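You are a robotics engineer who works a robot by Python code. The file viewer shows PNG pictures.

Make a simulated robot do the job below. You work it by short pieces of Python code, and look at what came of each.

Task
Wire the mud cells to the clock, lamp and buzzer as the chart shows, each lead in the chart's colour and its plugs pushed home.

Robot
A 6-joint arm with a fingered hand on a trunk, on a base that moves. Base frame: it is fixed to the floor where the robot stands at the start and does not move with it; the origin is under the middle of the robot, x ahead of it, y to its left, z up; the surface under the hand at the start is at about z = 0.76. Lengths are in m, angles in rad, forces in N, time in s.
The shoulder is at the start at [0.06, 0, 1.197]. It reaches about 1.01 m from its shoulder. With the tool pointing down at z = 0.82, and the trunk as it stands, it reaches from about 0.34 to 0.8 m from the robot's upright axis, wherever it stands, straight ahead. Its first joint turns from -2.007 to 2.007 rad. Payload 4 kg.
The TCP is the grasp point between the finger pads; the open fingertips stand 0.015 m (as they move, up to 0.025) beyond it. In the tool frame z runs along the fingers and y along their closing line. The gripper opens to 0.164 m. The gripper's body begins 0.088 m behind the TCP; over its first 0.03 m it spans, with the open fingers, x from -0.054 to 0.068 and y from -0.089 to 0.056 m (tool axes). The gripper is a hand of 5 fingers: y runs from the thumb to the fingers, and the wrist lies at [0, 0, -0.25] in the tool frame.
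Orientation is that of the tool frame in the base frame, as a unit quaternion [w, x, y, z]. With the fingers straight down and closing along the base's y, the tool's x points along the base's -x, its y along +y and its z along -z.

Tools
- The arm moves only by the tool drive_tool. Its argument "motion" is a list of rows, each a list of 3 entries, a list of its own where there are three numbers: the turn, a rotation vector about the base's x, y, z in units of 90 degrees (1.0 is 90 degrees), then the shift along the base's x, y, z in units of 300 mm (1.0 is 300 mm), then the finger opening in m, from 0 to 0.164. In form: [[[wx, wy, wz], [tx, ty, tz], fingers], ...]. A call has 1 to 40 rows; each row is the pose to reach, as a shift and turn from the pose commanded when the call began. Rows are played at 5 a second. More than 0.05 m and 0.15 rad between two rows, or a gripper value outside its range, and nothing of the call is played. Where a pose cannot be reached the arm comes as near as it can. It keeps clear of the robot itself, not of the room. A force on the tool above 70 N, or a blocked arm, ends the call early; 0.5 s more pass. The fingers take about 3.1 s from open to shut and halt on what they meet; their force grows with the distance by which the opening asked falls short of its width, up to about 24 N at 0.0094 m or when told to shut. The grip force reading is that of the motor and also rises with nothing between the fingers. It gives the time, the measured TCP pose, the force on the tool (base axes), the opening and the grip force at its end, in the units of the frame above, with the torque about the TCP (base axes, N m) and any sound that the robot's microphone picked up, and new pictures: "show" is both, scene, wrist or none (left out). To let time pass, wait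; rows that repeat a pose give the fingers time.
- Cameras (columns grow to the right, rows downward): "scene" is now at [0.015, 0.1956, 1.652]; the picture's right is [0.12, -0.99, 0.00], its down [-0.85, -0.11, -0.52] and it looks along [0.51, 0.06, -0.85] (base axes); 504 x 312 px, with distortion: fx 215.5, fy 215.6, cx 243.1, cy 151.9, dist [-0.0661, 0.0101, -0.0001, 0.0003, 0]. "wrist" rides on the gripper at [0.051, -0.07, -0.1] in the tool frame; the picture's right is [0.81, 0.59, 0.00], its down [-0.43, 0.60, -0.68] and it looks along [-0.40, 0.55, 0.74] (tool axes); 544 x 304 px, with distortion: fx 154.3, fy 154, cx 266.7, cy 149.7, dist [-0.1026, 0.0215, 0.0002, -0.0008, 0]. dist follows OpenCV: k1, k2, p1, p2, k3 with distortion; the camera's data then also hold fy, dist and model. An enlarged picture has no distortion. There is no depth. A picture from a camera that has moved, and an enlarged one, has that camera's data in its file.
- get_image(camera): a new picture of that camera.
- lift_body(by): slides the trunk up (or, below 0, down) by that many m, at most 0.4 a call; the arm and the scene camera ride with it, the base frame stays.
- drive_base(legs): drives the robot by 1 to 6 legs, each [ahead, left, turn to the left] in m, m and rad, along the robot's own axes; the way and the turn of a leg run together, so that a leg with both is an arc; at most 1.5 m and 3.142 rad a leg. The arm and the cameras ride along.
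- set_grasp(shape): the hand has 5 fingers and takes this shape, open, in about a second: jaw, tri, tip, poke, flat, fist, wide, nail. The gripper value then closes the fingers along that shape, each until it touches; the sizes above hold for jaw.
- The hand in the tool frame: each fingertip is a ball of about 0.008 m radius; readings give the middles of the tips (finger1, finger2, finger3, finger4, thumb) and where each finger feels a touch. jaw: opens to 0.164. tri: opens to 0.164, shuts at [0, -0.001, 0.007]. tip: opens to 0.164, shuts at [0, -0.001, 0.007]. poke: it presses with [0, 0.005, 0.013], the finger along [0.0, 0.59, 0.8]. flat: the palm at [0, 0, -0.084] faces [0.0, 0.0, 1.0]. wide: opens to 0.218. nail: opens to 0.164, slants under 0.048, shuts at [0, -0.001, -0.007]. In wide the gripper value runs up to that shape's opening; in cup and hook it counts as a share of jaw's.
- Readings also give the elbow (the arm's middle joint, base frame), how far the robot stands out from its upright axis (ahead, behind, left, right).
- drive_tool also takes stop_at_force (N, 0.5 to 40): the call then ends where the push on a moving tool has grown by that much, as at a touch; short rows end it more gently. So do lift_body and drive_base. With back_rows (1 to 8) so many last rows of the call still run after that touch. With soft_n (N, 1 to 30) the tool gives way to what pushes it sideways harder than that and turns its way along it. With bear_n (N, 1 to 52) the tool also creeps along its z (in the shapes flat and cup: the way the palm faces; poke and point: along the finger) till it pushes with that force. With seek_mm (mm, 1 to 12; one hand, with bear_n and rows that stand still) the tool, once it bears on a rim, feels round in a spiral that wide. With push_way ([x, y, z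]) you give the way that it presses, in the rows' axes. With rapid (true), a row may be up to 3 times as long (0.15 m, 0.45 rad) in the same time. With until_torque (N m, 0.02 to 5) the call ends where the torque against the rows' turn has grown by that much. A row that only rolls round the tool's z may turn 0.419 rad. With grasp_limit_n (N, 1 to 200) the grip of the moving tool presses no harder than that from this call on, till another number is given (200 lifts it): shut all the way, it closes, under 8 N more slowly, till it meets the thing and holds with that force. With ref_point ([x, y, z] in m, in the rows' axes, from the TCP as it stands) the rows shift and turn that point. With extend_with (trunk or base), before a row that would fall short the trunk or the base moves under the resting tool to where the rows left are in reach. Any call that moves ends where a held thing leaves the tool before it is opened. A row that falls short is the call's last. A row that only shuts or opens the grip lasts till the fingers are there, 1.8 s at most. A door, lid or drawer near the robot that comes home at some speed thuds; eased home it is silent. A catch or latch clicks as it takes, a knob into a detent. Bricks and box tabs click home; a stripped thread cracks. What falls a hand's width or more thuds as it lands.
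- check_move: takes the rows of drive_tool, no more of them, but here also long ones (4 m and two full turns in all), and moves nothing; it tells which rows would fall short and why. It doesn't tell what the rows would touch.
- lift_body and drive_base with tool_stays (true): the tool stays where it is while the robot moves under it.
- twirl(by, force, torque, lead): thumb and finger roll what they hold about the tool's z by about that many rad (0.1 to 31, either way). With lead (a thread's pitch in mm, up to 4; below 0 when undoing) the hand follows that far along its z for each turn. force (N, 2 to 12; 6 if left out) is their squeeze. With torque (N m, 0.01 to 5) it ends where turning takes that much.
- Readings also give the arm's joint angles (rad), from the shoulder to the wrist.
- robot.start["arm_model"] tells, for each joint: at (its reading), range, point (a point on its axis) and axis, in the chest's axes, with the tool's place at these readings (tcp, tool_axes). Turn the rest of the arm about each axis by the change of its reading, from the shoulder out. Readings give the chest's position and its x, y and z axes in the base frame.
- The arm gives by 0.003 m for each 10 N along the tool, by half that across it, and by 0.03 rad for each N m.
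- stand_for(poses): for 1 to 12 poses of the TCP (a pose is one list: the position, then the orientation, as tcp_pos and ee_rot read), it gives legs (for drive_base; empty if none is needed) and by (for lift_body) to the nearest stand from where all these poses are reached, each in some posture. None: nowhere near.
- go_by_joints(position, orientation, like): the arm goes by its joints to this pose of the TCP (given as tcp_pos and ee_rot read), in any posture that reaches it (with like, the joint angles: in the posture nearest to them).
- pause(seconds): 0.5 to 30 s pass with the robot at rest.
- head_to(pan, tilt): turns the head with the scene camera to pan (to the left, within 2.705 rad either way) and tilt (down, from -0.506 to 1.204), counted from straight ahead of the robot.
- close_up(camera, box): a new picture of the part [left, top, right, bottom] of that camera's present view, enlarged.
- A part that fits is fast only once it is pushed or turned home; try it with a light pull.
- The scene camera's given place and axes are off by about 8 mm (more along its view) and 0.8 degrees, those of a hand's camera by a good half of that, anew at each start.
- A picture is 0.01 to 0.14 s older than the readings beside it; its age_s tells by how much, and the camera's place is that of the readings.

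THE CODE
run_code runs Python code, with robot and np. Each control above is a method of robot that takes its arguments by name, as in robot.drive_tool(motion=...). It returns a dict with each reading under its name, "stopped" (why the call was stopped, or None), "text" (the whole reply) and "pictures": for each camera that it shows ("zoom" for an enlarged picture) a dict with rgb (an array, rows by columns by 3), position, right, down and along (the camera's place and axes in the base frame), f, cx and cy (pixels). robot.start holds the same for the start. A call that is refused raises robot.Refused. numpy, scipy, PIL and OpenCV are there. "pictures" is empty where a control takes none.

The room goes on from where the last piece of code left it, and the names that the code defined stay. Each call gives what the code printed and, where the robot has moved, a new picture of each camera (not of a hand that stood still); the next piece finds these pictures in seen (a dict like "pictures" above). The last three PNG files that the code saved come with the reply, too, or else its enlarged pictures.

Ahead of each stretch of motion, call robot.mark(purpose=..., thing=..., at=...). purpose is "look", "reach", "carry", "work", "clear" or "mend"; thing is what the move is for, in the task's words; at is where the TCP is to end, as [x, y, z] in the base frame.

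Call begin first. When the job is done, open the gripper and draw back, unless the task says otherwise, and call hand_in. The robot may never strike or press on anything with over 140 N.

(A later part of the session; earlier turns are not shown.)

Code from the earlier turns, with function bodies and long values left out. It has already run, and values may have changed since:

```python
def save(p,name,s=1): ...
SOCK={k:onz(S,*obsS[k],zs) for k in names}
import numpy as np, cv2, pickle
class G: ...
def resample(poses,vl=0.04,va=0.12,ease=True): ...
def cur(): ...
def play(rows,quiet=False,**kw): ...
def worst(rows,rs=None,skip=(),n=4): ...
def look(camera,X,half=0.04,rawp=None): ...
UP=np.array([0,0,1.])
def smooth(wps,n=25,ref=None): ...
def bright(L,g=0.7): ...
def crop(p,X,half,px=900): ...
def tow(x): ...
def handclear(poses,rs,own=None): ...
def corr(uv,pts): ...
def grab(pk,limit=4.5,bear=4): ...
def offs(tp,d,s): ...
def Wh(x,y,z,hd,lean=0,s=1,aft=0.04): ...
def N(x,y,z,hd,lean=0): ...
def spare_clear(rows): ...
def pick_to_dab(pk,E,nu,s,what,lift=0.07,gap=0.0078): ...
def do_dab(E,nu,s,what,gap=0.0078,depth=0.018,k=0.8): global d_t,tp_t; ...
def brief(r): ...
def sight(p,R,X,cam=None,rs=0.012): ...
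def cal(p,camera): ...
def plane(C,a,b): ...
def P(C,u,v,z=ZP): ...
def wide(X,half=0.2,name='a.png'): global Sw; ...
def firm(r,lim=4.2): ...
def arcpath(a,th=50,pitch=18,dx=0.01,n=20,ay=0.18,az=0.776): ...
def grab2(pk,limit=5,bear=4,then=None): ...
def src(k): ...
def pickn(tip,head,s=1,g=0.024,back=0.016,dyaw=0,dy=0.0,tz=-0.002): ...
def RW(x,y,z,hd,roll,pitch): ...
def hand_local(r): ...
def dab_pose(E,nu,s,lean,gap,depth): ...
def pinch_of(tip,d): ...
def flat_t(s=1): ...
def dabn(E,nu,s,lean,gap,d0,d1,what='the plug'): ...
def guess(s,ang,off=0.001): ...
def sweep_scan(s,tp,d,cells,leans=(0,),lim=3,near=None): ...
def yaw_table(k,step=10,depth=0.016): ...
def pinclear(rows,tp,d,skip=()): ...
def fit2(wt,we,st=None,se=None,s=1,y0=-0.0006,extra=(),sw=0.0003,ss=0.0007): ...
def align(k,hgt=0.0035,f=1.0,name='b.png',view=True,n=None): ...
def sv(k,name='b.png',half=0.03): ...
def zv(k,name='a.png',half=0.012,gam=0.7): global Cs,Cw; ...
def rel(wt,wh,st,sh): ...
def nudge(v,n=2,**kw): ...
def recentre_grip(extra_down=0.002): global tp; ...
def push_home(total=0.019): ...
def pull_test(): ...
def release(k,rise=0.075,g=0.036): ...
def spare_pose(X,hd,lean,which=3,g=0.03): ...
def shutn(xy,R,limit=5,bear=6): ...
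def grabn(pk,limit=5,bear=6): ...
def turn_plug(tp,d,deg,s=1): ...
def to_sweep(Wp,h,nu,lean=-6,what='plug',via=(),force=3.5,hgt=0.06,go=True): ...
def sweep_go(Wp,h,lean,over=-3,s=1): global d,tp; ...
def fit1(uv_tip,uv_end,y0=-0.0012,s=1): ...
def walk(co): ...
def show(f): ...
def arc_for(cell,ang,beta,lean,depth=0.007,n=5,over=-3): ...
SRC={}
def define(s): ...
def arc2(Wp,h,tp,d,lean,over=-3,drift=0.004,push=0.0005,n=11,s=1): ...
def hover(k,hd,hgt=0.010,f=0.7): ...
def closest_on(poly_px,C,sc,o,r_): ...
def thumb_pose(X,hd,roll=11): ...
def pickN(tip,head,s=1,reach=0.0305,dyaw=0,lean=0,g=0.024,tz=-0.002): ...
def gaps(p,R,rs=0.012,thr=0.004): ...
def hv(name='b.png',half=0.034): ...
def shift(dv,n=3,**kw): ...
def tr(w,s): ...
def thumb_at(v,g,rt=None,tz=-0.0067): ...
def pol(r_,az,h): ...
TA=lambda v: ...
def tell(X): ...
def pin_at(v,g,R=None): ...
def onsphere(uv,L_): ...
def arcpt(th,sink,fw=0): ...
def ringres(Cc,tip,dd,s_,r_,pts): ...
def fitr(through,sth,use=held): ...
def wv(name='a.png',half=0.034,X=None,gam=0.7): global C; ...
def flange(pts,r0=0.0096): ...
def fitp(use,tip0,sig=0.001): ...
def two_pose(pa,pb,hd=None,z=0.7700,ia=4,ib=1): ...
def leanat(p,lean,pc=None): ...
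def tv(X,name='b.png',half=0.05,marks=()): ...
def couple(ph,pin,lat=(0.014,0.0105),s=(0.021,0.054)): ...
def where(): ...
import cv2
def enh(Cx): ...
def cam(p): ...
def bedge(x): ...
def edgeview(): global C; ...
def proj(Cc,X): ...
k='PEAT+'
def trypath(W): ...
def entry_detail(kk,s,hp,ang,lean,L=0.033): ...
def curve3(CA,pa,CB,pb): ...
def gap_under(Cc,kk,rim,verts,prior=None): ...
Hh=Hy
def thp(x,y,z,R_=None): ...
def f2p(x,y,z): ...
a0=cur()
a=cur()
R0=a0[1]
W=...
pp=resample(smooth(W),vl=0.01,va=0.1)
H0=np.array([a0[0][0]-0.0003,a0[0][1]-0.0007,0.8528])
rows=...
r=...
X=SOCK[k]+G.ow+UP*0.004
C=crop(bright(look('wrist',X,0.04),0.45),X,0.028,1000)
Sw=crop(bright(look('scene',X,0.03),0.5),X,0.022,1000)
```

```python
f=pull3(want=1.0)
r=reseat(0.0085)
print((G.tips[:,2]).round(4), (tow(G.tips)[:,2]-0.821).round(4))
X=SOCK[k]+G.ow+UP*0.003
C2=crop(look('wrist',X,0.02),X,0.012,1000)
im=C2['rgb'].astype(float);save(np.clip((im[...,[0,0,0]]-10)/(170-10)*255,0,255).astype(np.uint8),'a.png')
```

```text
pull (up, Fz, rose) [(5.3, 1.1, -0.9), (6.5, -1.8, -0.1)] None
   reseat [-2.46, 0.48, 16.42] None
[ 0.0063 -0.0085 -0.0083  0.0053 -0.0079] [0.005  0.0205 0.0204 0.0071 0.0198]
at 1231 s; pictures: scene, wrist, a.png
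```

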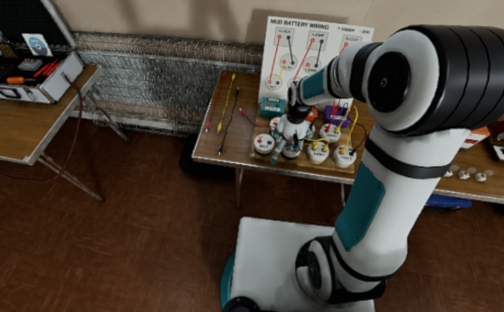

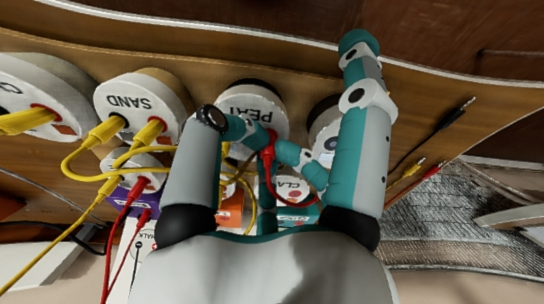

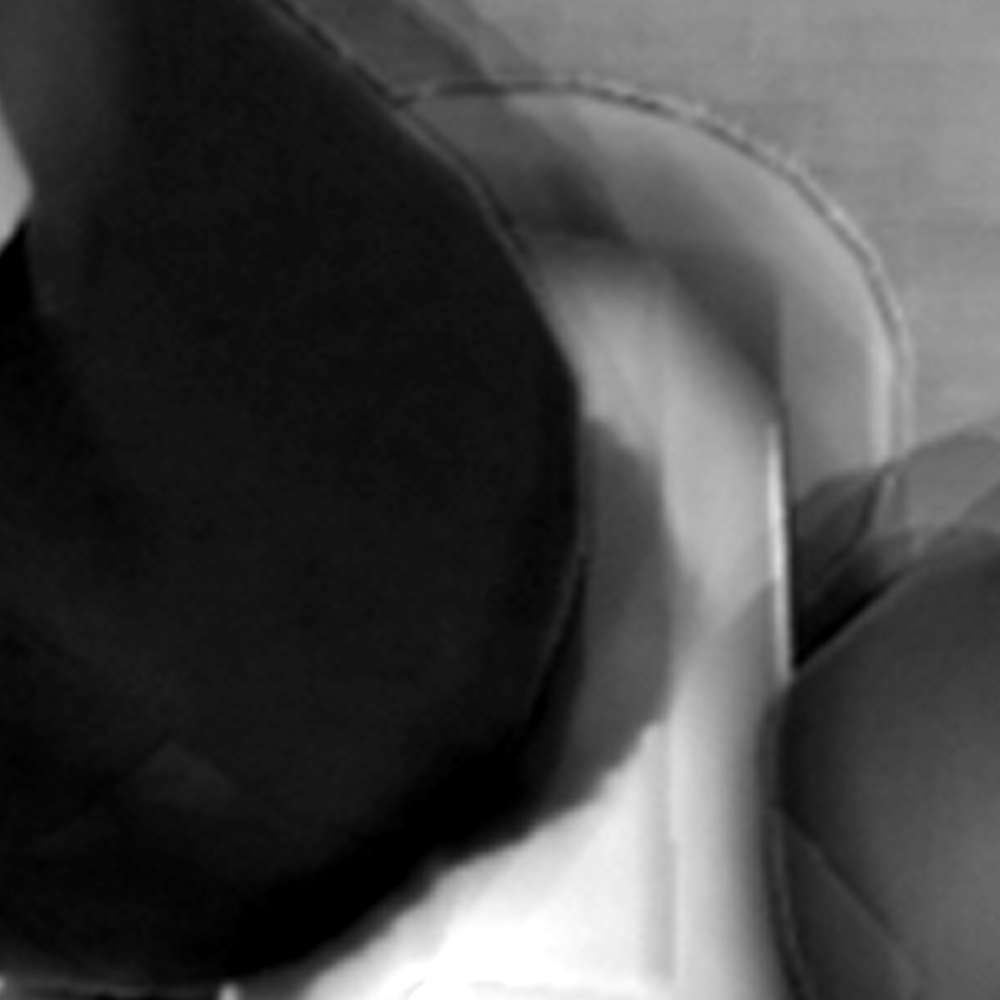

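```python
G.done.append('PEAT+') if 'PEAT+' not in G.done else None
k='PEAT-';G.done.remove(k)
end_scan(range(-180,180,10),(0,),z=0.022)
G.done.append(k);k='PEAT+'
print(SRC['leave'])
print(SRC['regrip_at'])
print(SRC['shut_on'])
wide([0.58,0.42,0.82],0.2,'a.png')
```

```text
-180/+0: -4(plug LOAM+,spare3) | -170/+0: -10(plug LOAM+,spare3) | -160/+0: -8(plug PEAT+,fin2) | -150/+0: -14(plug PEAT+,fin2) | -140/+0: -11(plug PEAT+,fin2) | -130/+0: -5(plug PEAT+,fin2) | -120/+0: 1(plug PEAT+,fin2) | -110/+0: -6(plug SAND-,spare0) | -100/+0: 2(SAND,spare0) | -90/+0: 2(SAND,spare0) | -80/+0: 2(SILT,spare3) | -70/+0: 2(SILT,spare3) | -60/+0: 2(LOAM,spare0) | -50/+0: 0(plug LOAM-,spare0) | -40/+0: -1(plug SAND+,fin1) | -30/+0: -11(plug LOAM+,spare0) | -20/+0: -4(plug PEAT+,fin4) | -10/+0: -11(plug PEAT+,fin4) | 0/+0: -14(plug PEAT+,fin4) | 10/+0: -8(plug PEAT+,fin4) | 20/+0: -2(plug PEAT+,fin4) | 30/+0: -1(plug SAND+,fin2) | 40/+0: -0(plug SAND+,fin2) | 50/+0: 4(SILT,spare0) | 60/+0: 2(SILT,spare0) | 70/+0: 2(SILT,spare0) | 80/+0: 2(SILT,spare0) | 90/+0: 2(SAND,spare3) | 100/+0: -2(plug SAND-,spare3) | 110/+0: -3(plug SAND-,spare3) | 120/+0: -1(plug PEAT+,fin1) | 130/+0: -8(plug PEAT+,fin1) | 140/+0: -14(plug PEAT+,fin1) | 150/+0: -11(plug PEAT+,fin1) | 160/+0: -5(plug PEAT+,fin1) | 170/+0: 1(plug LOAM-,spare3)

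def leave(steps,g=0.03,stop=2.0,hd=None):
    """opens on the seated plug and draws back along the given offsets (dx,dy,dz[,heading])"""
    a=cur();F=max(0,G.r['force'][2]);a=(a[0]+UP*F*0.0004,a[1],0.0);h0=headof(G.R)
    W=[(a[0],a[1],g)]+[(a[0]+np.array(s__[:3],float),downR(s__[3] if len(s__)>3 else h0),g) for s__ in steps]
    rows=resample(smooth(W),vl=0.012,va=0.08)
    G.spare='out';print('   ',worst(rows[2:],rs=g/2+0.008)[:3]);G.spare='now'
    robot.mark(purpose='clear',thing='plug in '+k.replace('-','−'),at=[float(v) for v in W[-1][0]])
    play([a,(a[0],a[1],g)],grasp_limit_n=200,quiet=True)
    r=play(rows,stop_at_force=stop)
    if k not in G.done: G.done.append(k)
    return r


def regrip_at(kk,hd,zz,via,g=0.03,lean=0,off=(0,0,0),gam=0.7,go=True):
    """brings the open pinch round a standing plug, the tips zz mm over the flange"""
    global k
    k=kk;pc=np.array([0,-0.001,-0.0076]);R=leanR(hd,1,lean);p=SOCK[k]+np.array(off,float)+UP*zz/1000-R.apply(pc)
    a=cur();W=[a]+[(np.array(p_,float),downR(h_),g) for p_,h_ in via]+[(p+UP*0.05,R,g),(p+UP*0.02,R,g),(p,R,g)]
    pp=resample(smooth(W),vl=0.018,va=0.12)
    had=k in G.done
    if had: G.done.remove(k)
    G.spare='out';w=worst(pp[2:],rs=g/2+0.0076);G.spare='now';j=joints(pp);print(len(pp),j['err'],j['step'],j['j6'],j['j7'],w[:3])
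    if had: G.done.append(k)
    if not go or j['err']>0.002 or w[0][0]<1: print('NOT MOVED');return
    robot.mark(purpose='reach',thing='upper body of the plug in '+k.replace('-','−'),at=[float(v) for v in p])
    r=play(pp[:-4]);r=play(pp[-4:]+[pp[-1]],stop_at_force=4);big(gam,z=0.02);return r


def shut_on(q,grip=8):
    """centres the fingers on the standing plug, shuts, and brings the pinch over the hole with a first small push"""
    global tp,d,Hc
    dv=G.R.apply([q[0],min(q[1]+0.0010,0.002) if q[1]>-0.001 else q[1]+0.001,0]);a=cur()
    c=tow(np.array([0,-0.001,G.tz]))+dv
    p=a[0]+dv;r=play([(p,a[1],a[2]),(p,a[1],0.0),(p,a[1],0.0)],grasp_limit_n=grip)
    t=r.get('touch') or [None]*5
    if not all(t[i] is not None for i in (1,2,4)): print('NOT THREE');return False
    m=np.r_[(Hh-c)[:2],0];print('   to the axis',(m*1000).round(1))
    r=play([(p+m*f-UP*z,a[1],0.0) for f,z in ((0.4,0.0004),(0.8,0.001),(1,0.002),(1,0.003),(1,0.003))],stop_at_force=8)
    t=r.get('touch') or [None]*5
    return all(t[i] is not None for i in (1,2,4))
at 1231 s; pictures: a.png
```

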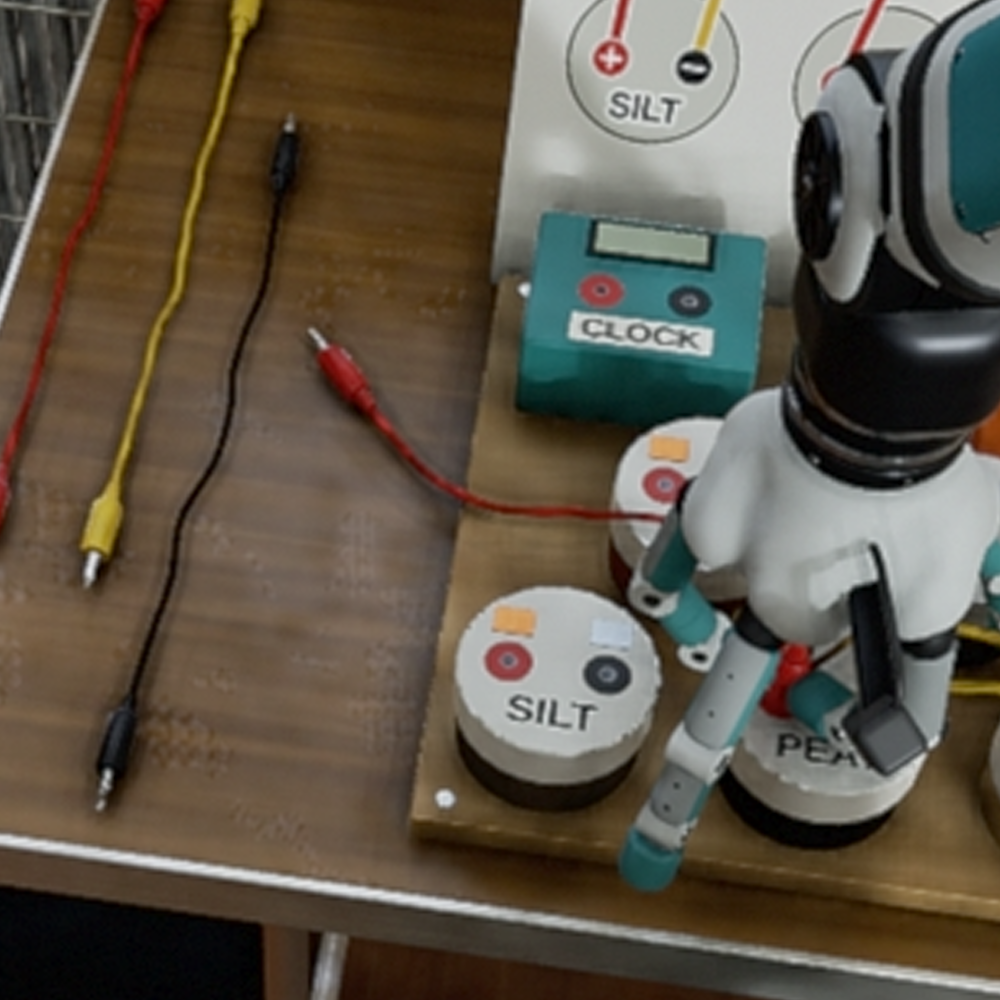

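```python
r=leave([(0,0,0.02),(0,-0.002,0.05),(-0.002,-0.012,0.075,122)])
X=SOCK['PEAT-']+np.array([0.01,0.02,0.03])
C=crop(bright(look('wrist',X,0.09),0.7),X,0.08,1000);save(C['rgb'],'a.png')
wide(X,0.09,'b.png')
```

```text
[(4.2, 'plug PEAT+', 'tip4', 0), (10.8, 'plug PEAT-', 'tip4', 0), (28.9, 'plug LOAM-', 'spare3', 0)]
1236.4  tcp [0.4977, 0.2949, 0.9061] F [0.1, -0.4, -0.5] gap 0.0296 0.0 touch None  j [-0.16, 0.15, 2.12, 0.0, 0.87, -0.4]
    off target mm [-0.9  0.1 -2.8] deg [-0.06 -0.1   0.1 ]
at 1236 s; pictures: scene, wrist, a.png, b.png
```

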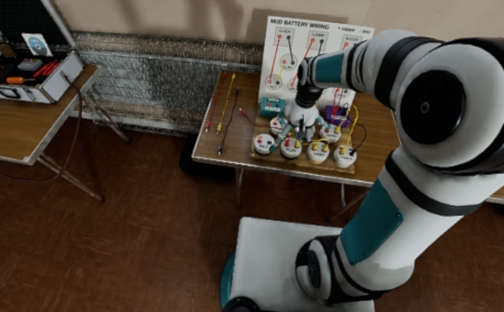

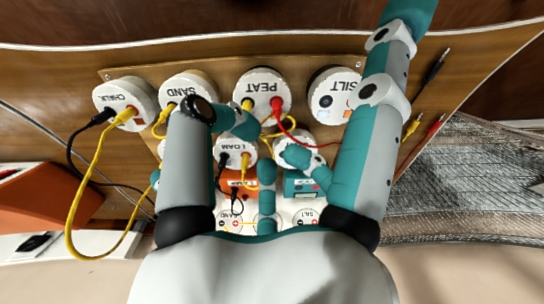

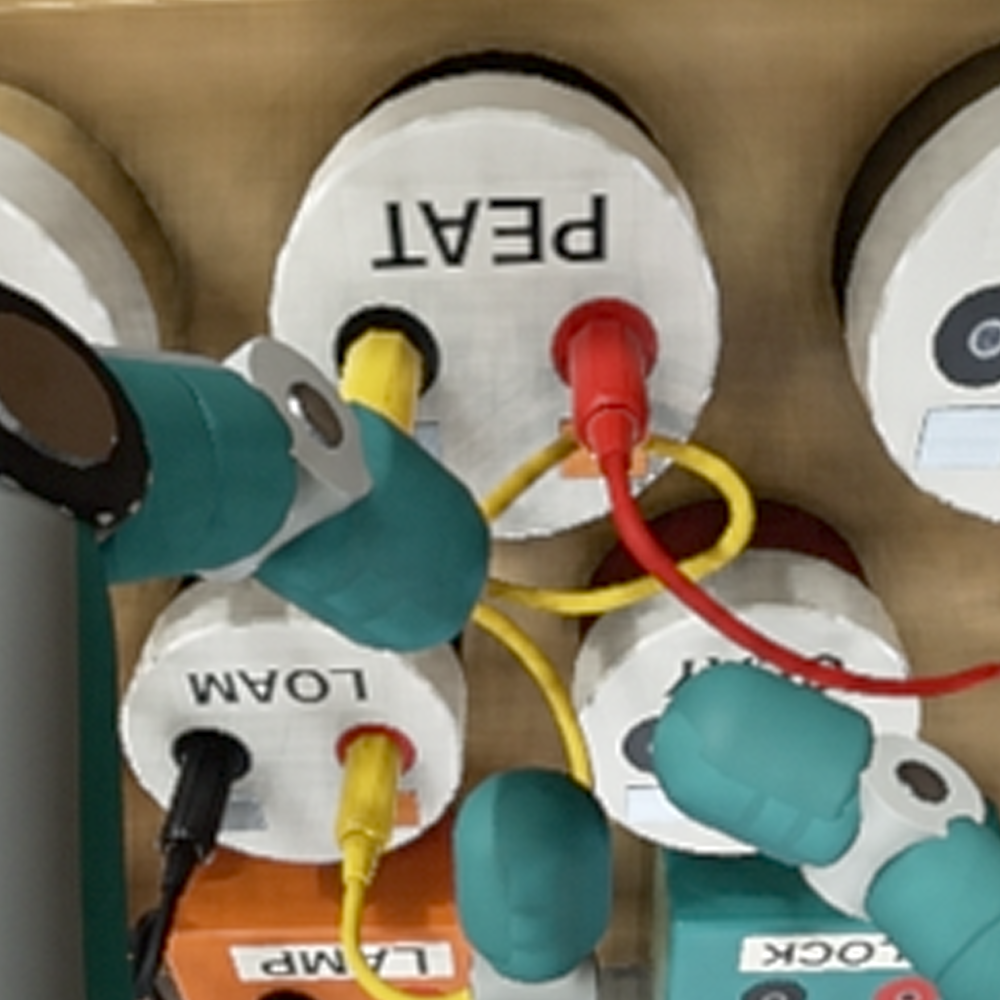

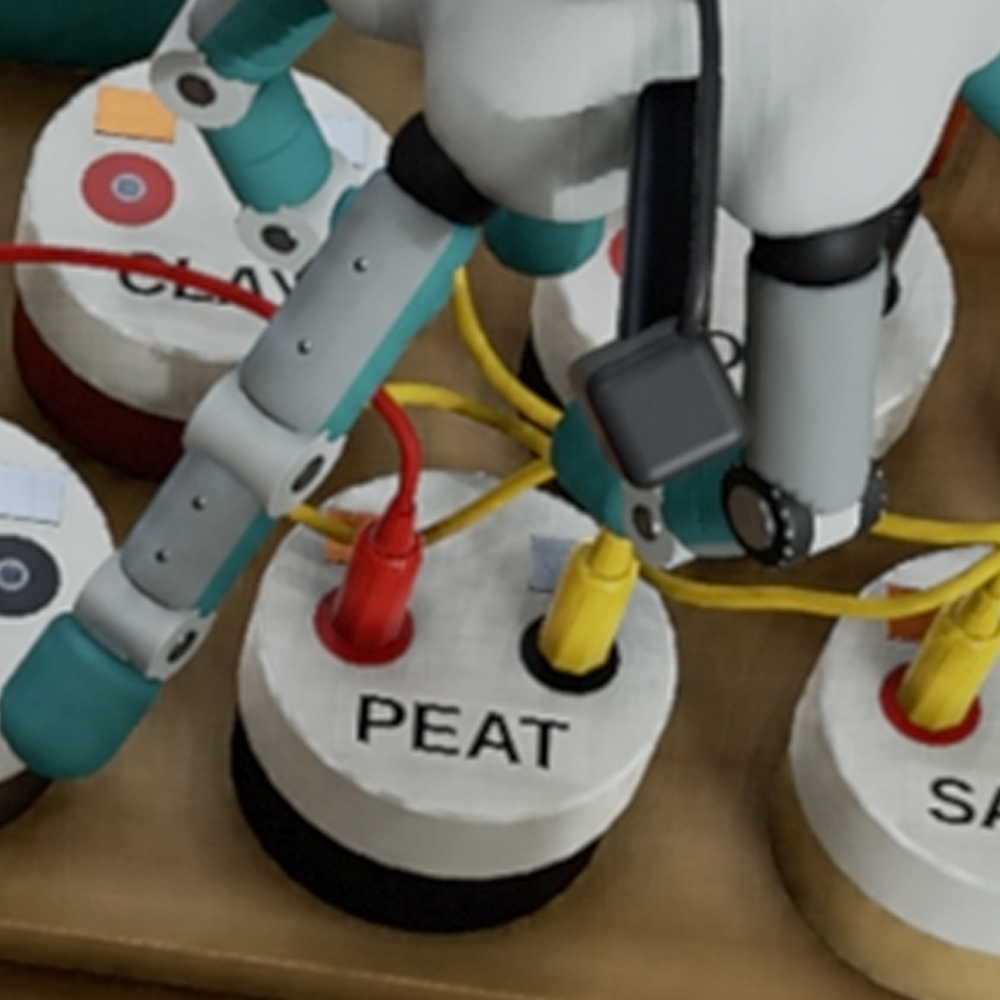

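```python
r=regrip_at('PEAT-',62,24,[((0.497,0.279,0.912),92)],g=0.028,off=(0,0,0.002))
wide(SOCK[k]+UP*0.02,0.06,'b.png')
```

```text
13 0.0 [0.01, 0.03, 0.01, 0.0, 0.04, 0.11] (np.float64(0.7), np.float64(0.88)) (np.float64(-0.35), np.float64(0.59)) [(16.5, 'plug SAND+', 'fin2', 10), (17.7, 'PEAT', 'tip1', 10), (18.7, 'plug PEAT+', 'tip4', 9)]
1238.8  tcp [0.497, 0.2692, 0.8907] F [0.1, -0.5, 0.1] gap 0.028 0.0 touch None  j [-0.1, 0.17, 2.14, 0.0, 0.83, 0.5]
    off target mm [-0.6 -0.1 -1.5] deg [ 0.16 -0.03  0.  ]
1241.3  tcp [0.497, 0.2662, 0.8366] F [0.3, -0.4, -0.3] gap 0.028 0.0 touch None  j [-0.1, 0.28, 2.17, -0.0, 0.7, 0.58]
    off target mm [-0.8 -1.2 -2.8] deg [-0.02  0.26  0.26]
at 1241 s; pictures: scene, wrist, a.png, b.png
```

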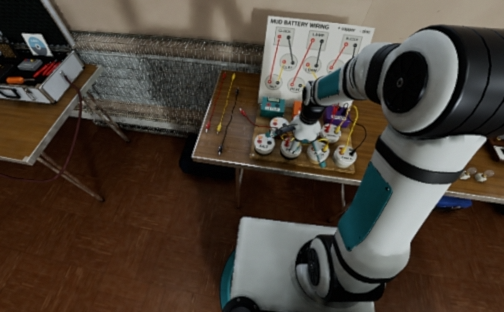

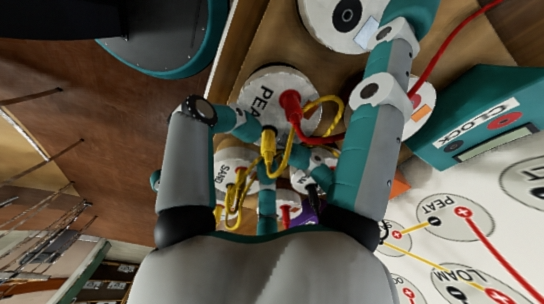

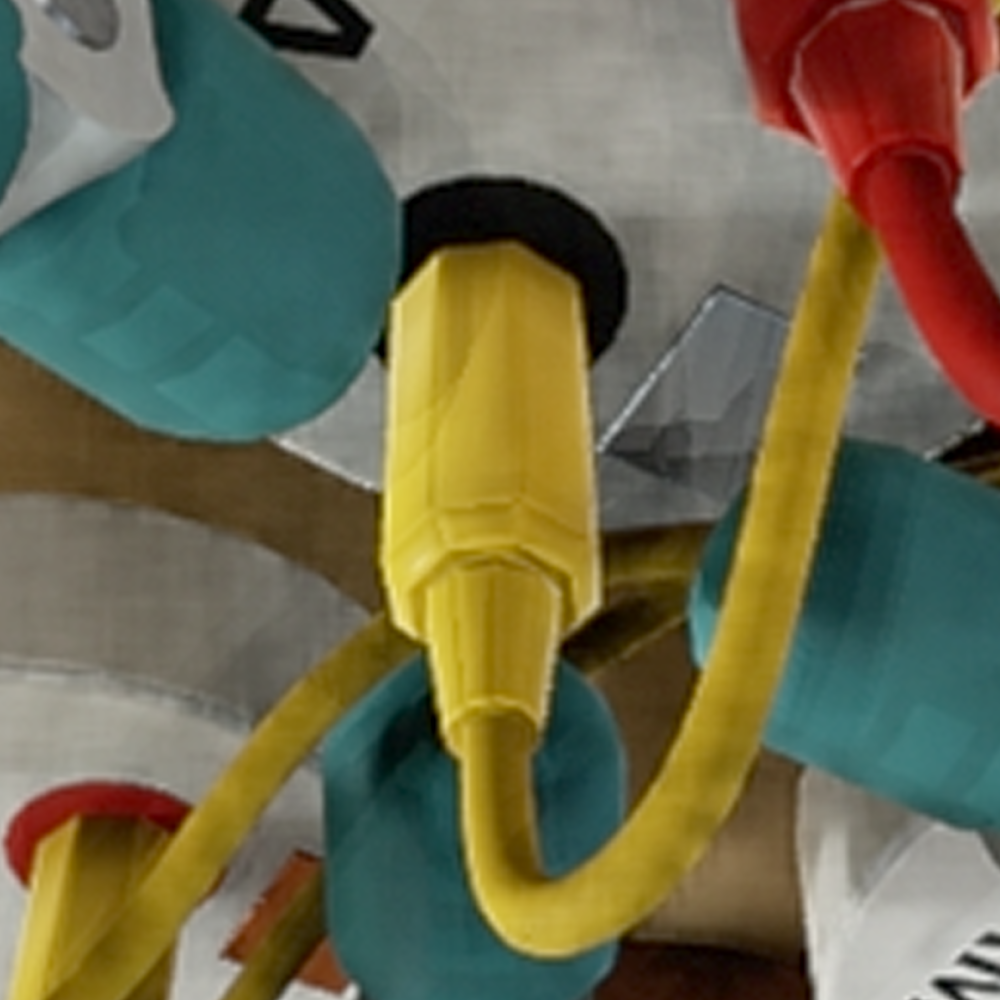

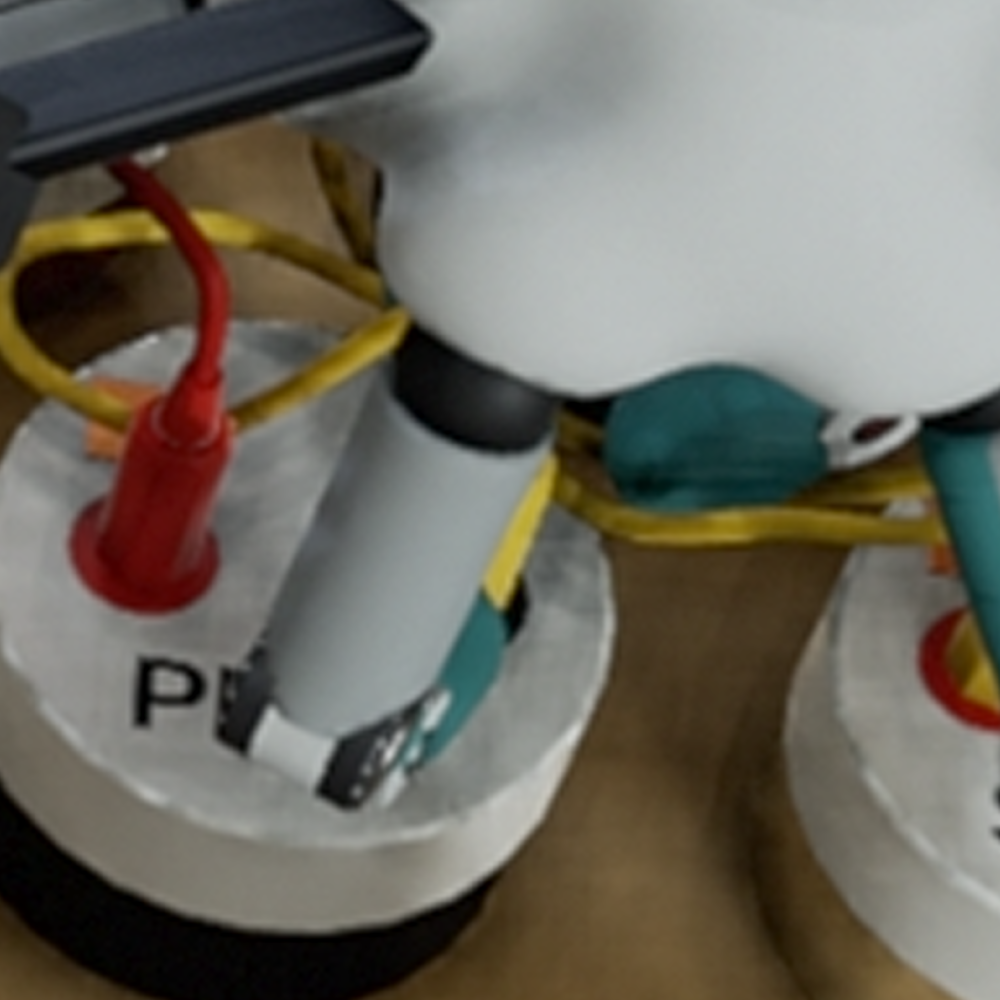

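```python
rim=[(403,203),(440,183),(490,175),(545,183),(595,215),(622,260),(626,305),(610,345)]
gap_under(C,k,rim,[(394,300),(437,250),(516,241),(577,281)])
pa_,ax=fitH({'bot':[(394,300),(437,250),(516,241),(577,281)],'sh':[(428,512),(520,502),(590,540)],'bb':[(428,592),(455,562),(502,557),(545,572),(562,600)],'be':[(447,727),(470,702),(505,697),(540,715)]},rim=rim,depth=0.016)
print(where())
show(where)
```

```text
PEAT- hole [-0.9  0.9] [-0.22 -0.03  0.04  0.15  0.03 -0.1  -0.08 -0.07 -0.    0.  ]
   h 0 [6.3, 4.91, 4.65, 5.97]
   h 1 [6.24, 5.42, 5.28, 6.09]
   h 2 [6.26, 5.96, 5.93, 6.3]
   h 3 [6.37, 6.53, 6.58, 6.58]
   h 4 [6.55, 7.12, 7.24, 6.91]
hole [-0.9  0.9 -0. ] [-0.2 -0.   0.   0.2  0.  -0.1 -0.1 -0.1]
depth 16.1 lean 0.7 toward -13.0 axis [ 0.012 -0.003  1.   ] rms 0.6
axis at the tips (tool) [ 1.8 -1.7 -7.8] reach 39.5
(array([ 0.0018, -0.0017, -0.0078]), np.float64(0.03952286573648883))
def where () : s_=((totool(pa_)[2]-G.tz)/-G.R.inv().apply(ax)[2]); q=totool((pa_+(ax*s_))); print('axis at the tips (tool)',(q*1000).round(1),'reach',round((s_*1000),1)); return (q,s_)
at 1241 s; pictures: b.png
```

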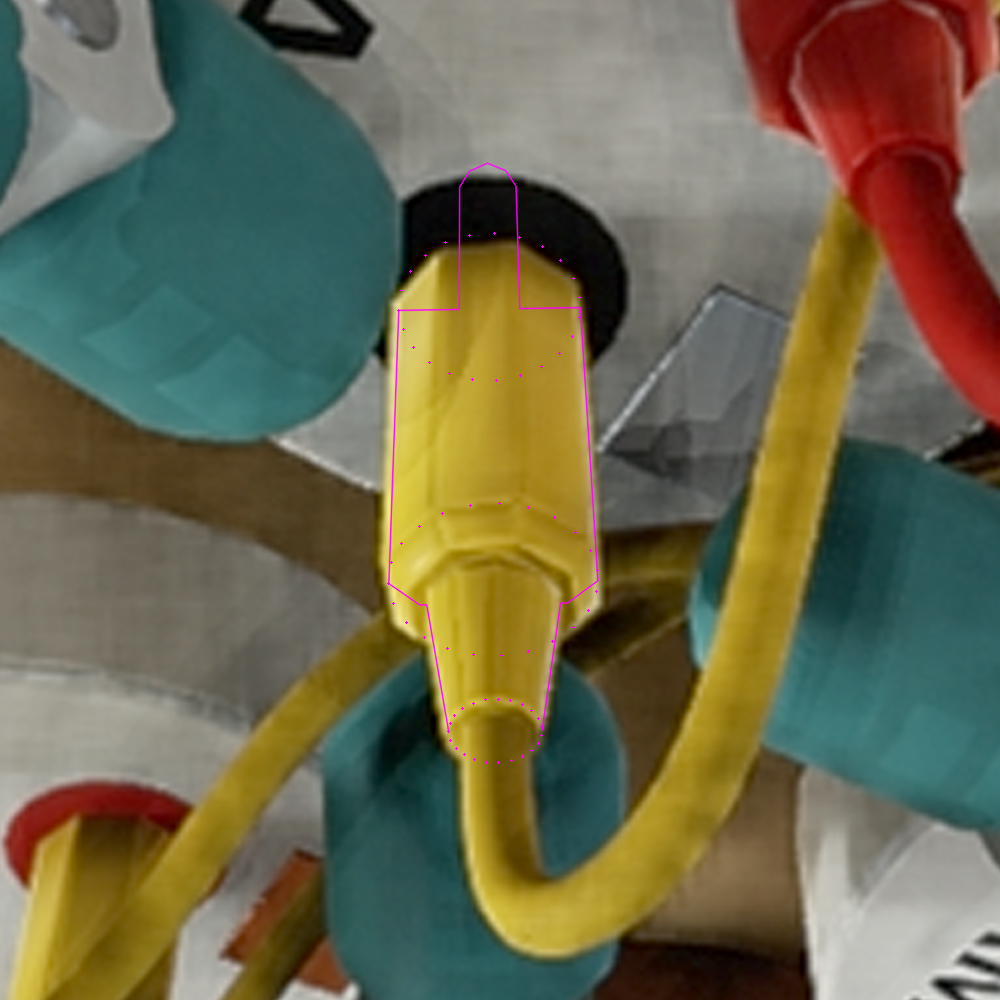

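```python
q,s_=where();a=cur()
robot.mark(purpose='work',thing='push the plug home in PEAT−',at=[float(v) for v in a[0]-UP*0.006])
dv=G.R.apply([q[0],q[1]+0.001,0])-UP*0.002;p=a[0]+dv
r=play([(p,a[1],a[2]-0.004),(p,a[1],0.0),(p,a[1],0.0)],grasp_limit_n=12)
t=r.get('touch') or [None]*5
if all(t[i] is not None for i in (1,2,4)):
    r=press(0.008,0,grip=20,stop=15);print(r.get('heard'))
X=SOCK[k]+G.ow+UP*0.004
C=crop(bright(look('wrist',X,0.04),0.6),X,0.025,1000);save(C['rgb'],'a.png')
```

```text
axis at the tips (tool) [ 1.8 -1.7 -7.8] reach 39.5
1243.2  tcp [0.4967, 0.2678, 0.8356] F [-0.2, -1.3, 1.4] gap 0.0061 9.1 touch [None, [0.0036, 0.0047, -0.0069], [-0.0016, 0.0052, -0.0061], None, [0.0027, -0.0068, -0.0054]]  j [-0.1, 0.28, 2.17, -0.0, 0.69, 0.58]
    off target mm [-1.2 -1.5 -1.8] deg [-0.06  0.1   0.26]
1244.6  tcp [0.4978, 0.2691, 0.8325] F [-1.8, -3.2, 11.6] gap 0.0064 20.2 touch [[0.0919, -0.0299, 0.0112], [0.0042, 0.005, -0.003], [-0.003, 0.0048, -0.0065], None, [0.0008, -0.0067, -0.0034]]  j [-0.1, 0.29, 2.17, 0.0, 0.68, 0.58]
    off target mm [-0.1 -0.2  3.1] deg [ 0.12 -0.2   0.26]
   tips over the socket [ 7.4 18.8 18.9  7.6 18.3] None
None
at 1245 s; pictures: scene, wrist, a.png
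```

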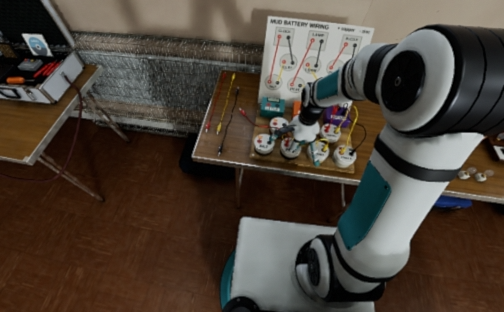

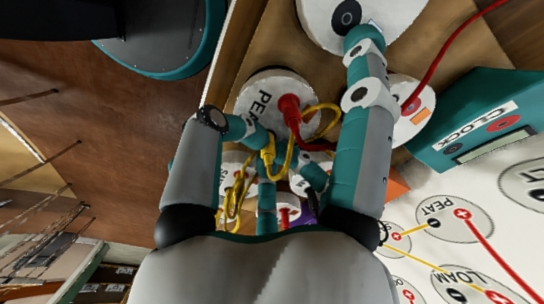

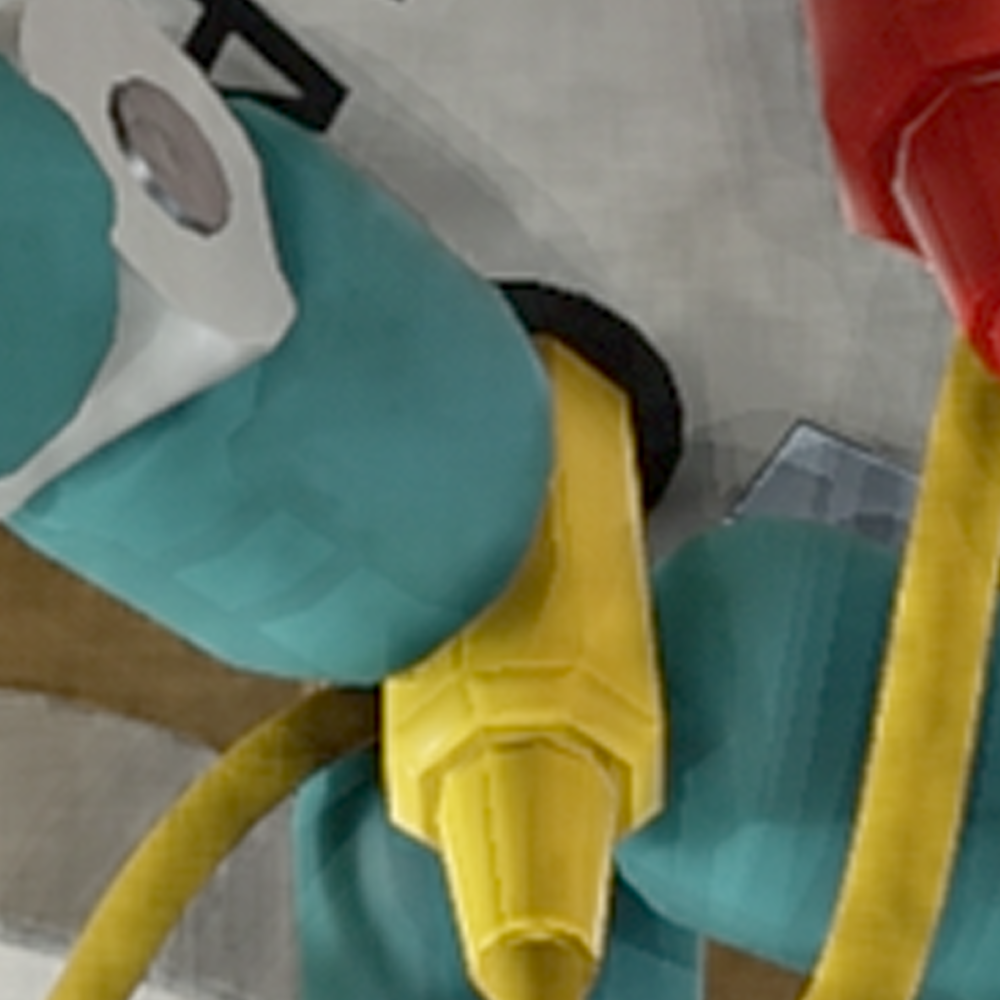

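```python
gap_under(C,k,[(497,281),(540,282),(590,297),(635,325),(668,370),(682,420),(676,470),(650,510)],[(552,334),(627,393)],prior=Hh[:2]) 
```

```text
PEAT- hole [-0.5  1.6] [-0.09  0.06  0.07  0.08 -0.06 -0.05  0.06 -0.    0.13  0.23]
   h 0 [6.6, 6.84]
   h 1 [7.25, 7.09]
   h 2 [7.91, 7.41]
   h 3 [8.58, 7.79]
   h 4 [9.25, 8.21]
at 1245 s; pictures: none, as the robot has not moved
```

```python
r=leave([(0,0,0.02),(0,0,0.05),(0.0,0.008,0.085,60),(0.01,0.04,0.125,56)],g=0.028)
wide([0.62,0.42,0.80],0.2,'a.png');SA=Sw
wide([0.6,0.17,0.84],0.17,'b.png');SB=Sw
show(handclear)
```

```text
[(4.8, 'plug PEAT-', 'tip2', 0), (17.2, 'plug PEAT+', 'tip4', 0), (22.4, 'plug SAND+', 'fin2', 0)]
1252.1  tcp [0.5075, 0.3092, 0.9563] F [0.4, 0.1, 0.3] gap 0.0279 0.1 touch None  j [-0.19, 0.11, 2.03, -0.0, 1.01, 0.78]
    off target mm [-0.4 -0.1 -2.8] deg [-0.05  0.1   0.21]
def handclear (poses, rs, own=None) : best=(99, '', ''); L10: for poses; U=it; p=U0; R=U1; g=U2; U=hand_spheres(p,R,rs); C=U0; Rr=U1; L=U2; L96: for []; l=it; append l.startswith('tip'); >L96; L138: l=L; tipm=~(np.array); L206: for sdf_all(C).items(); U=it; k=U0; d=U1; d=(d-Rr); if_false (k(==)own)>L290; d=np.where((tipm|(d>0.001)),9,d); L290: i=d.argmin(); if_true ((d[i]*1000)(<)best[0])>L354; >L206; L354: best=(round((float(d[i])*1000),1),k,L[i]); >L206; L420: >L10; L428: return best; l=?
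at 1252 s; pictures: scene, wrist, a.png, b.png
```

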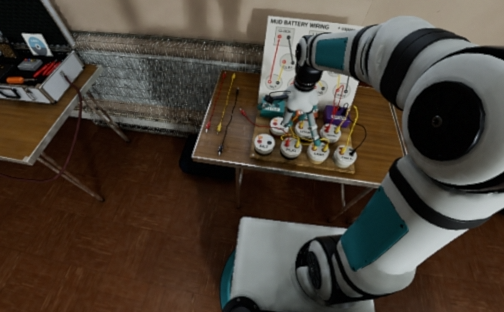

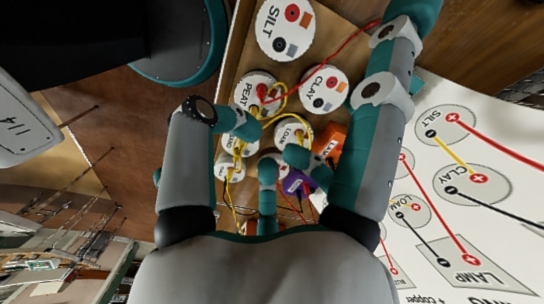

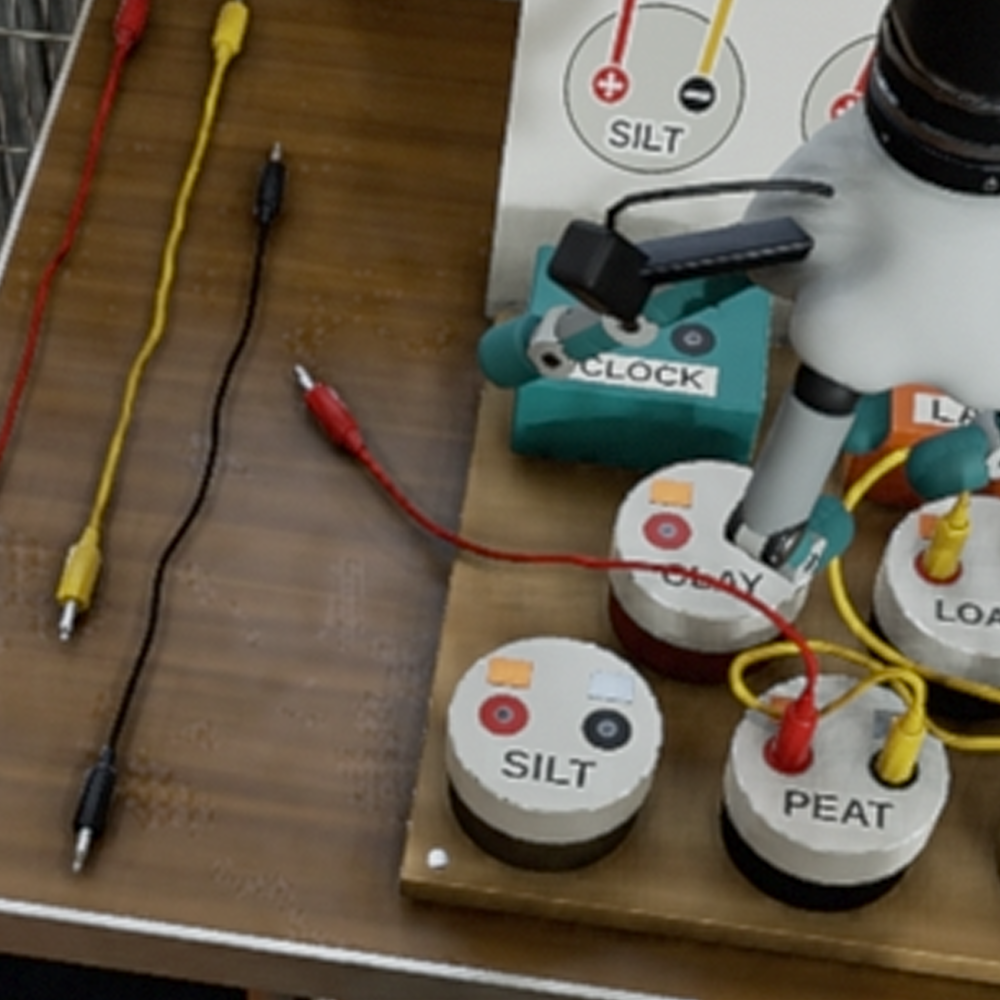

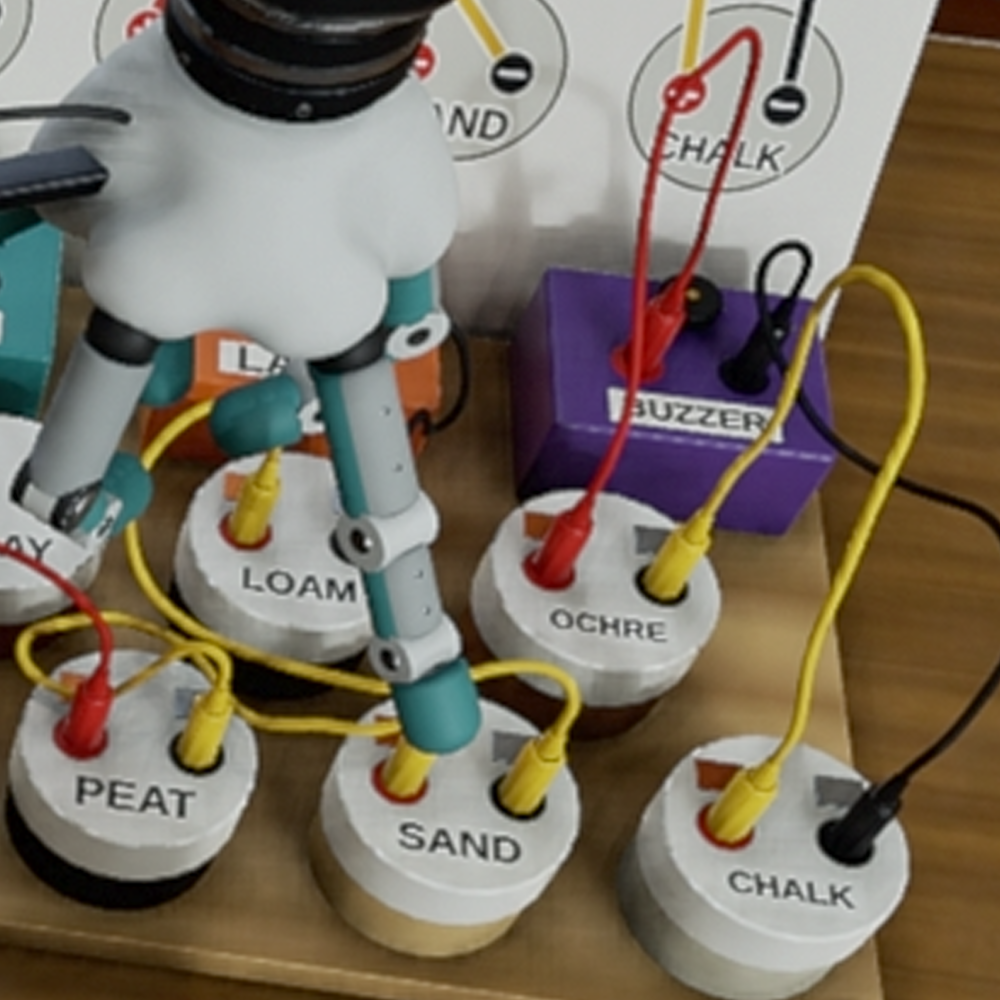

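```python
def foot(kk,camera='scene',half=0.014,px=500):
    X=SOCK[kk]+UP*0.003;L=look(camera,X,0.02);acc=L['rgb'].astype(float)
    for i in range(3): acc+=look(camera,X,0.02)['rgb']
    L['rgb']=(acc/4).astype(np.uint8)
    c=crop(L,X,half,px);im=c['rgb'].astype(float)
    if kk[-1]=='-' and kk in ('CHALK-','BUZZER-','LOAM-','LAMP-','CLAY-','CLOCK-'): im=np.clip(im/70,0,1)**0.7*255
    elif kk in ('OCHRE+','BUZZER+','PEAT+','LAMP+','SILT+','CLOCK+'): im=np.clip((im[...,[0,0,0]]-50)/(190-50),0,1)*255
    im=np.ascontiguousarray(im.astype(np.uint8));cv2.putText(im,kk,(5,25),0,0.8,(255,0,255),2)
    FC[kk]=c;return im
FC={}
save(np.vstack([np.hstack([foot(q) for q in ('OCHRE+','BUZZER+','PEAT+')]),np.hstack([foot(q) for q in ('OCHRE-','CHALK-','BUZZER-')])]),'a.png')
save(np.vstack([np.hstack([foot(q) for q in ('PEAT-','SAND-','CHALK+')])]),'b.png')
```

```text
at 1252 s; pictures: a.png, b.png
```

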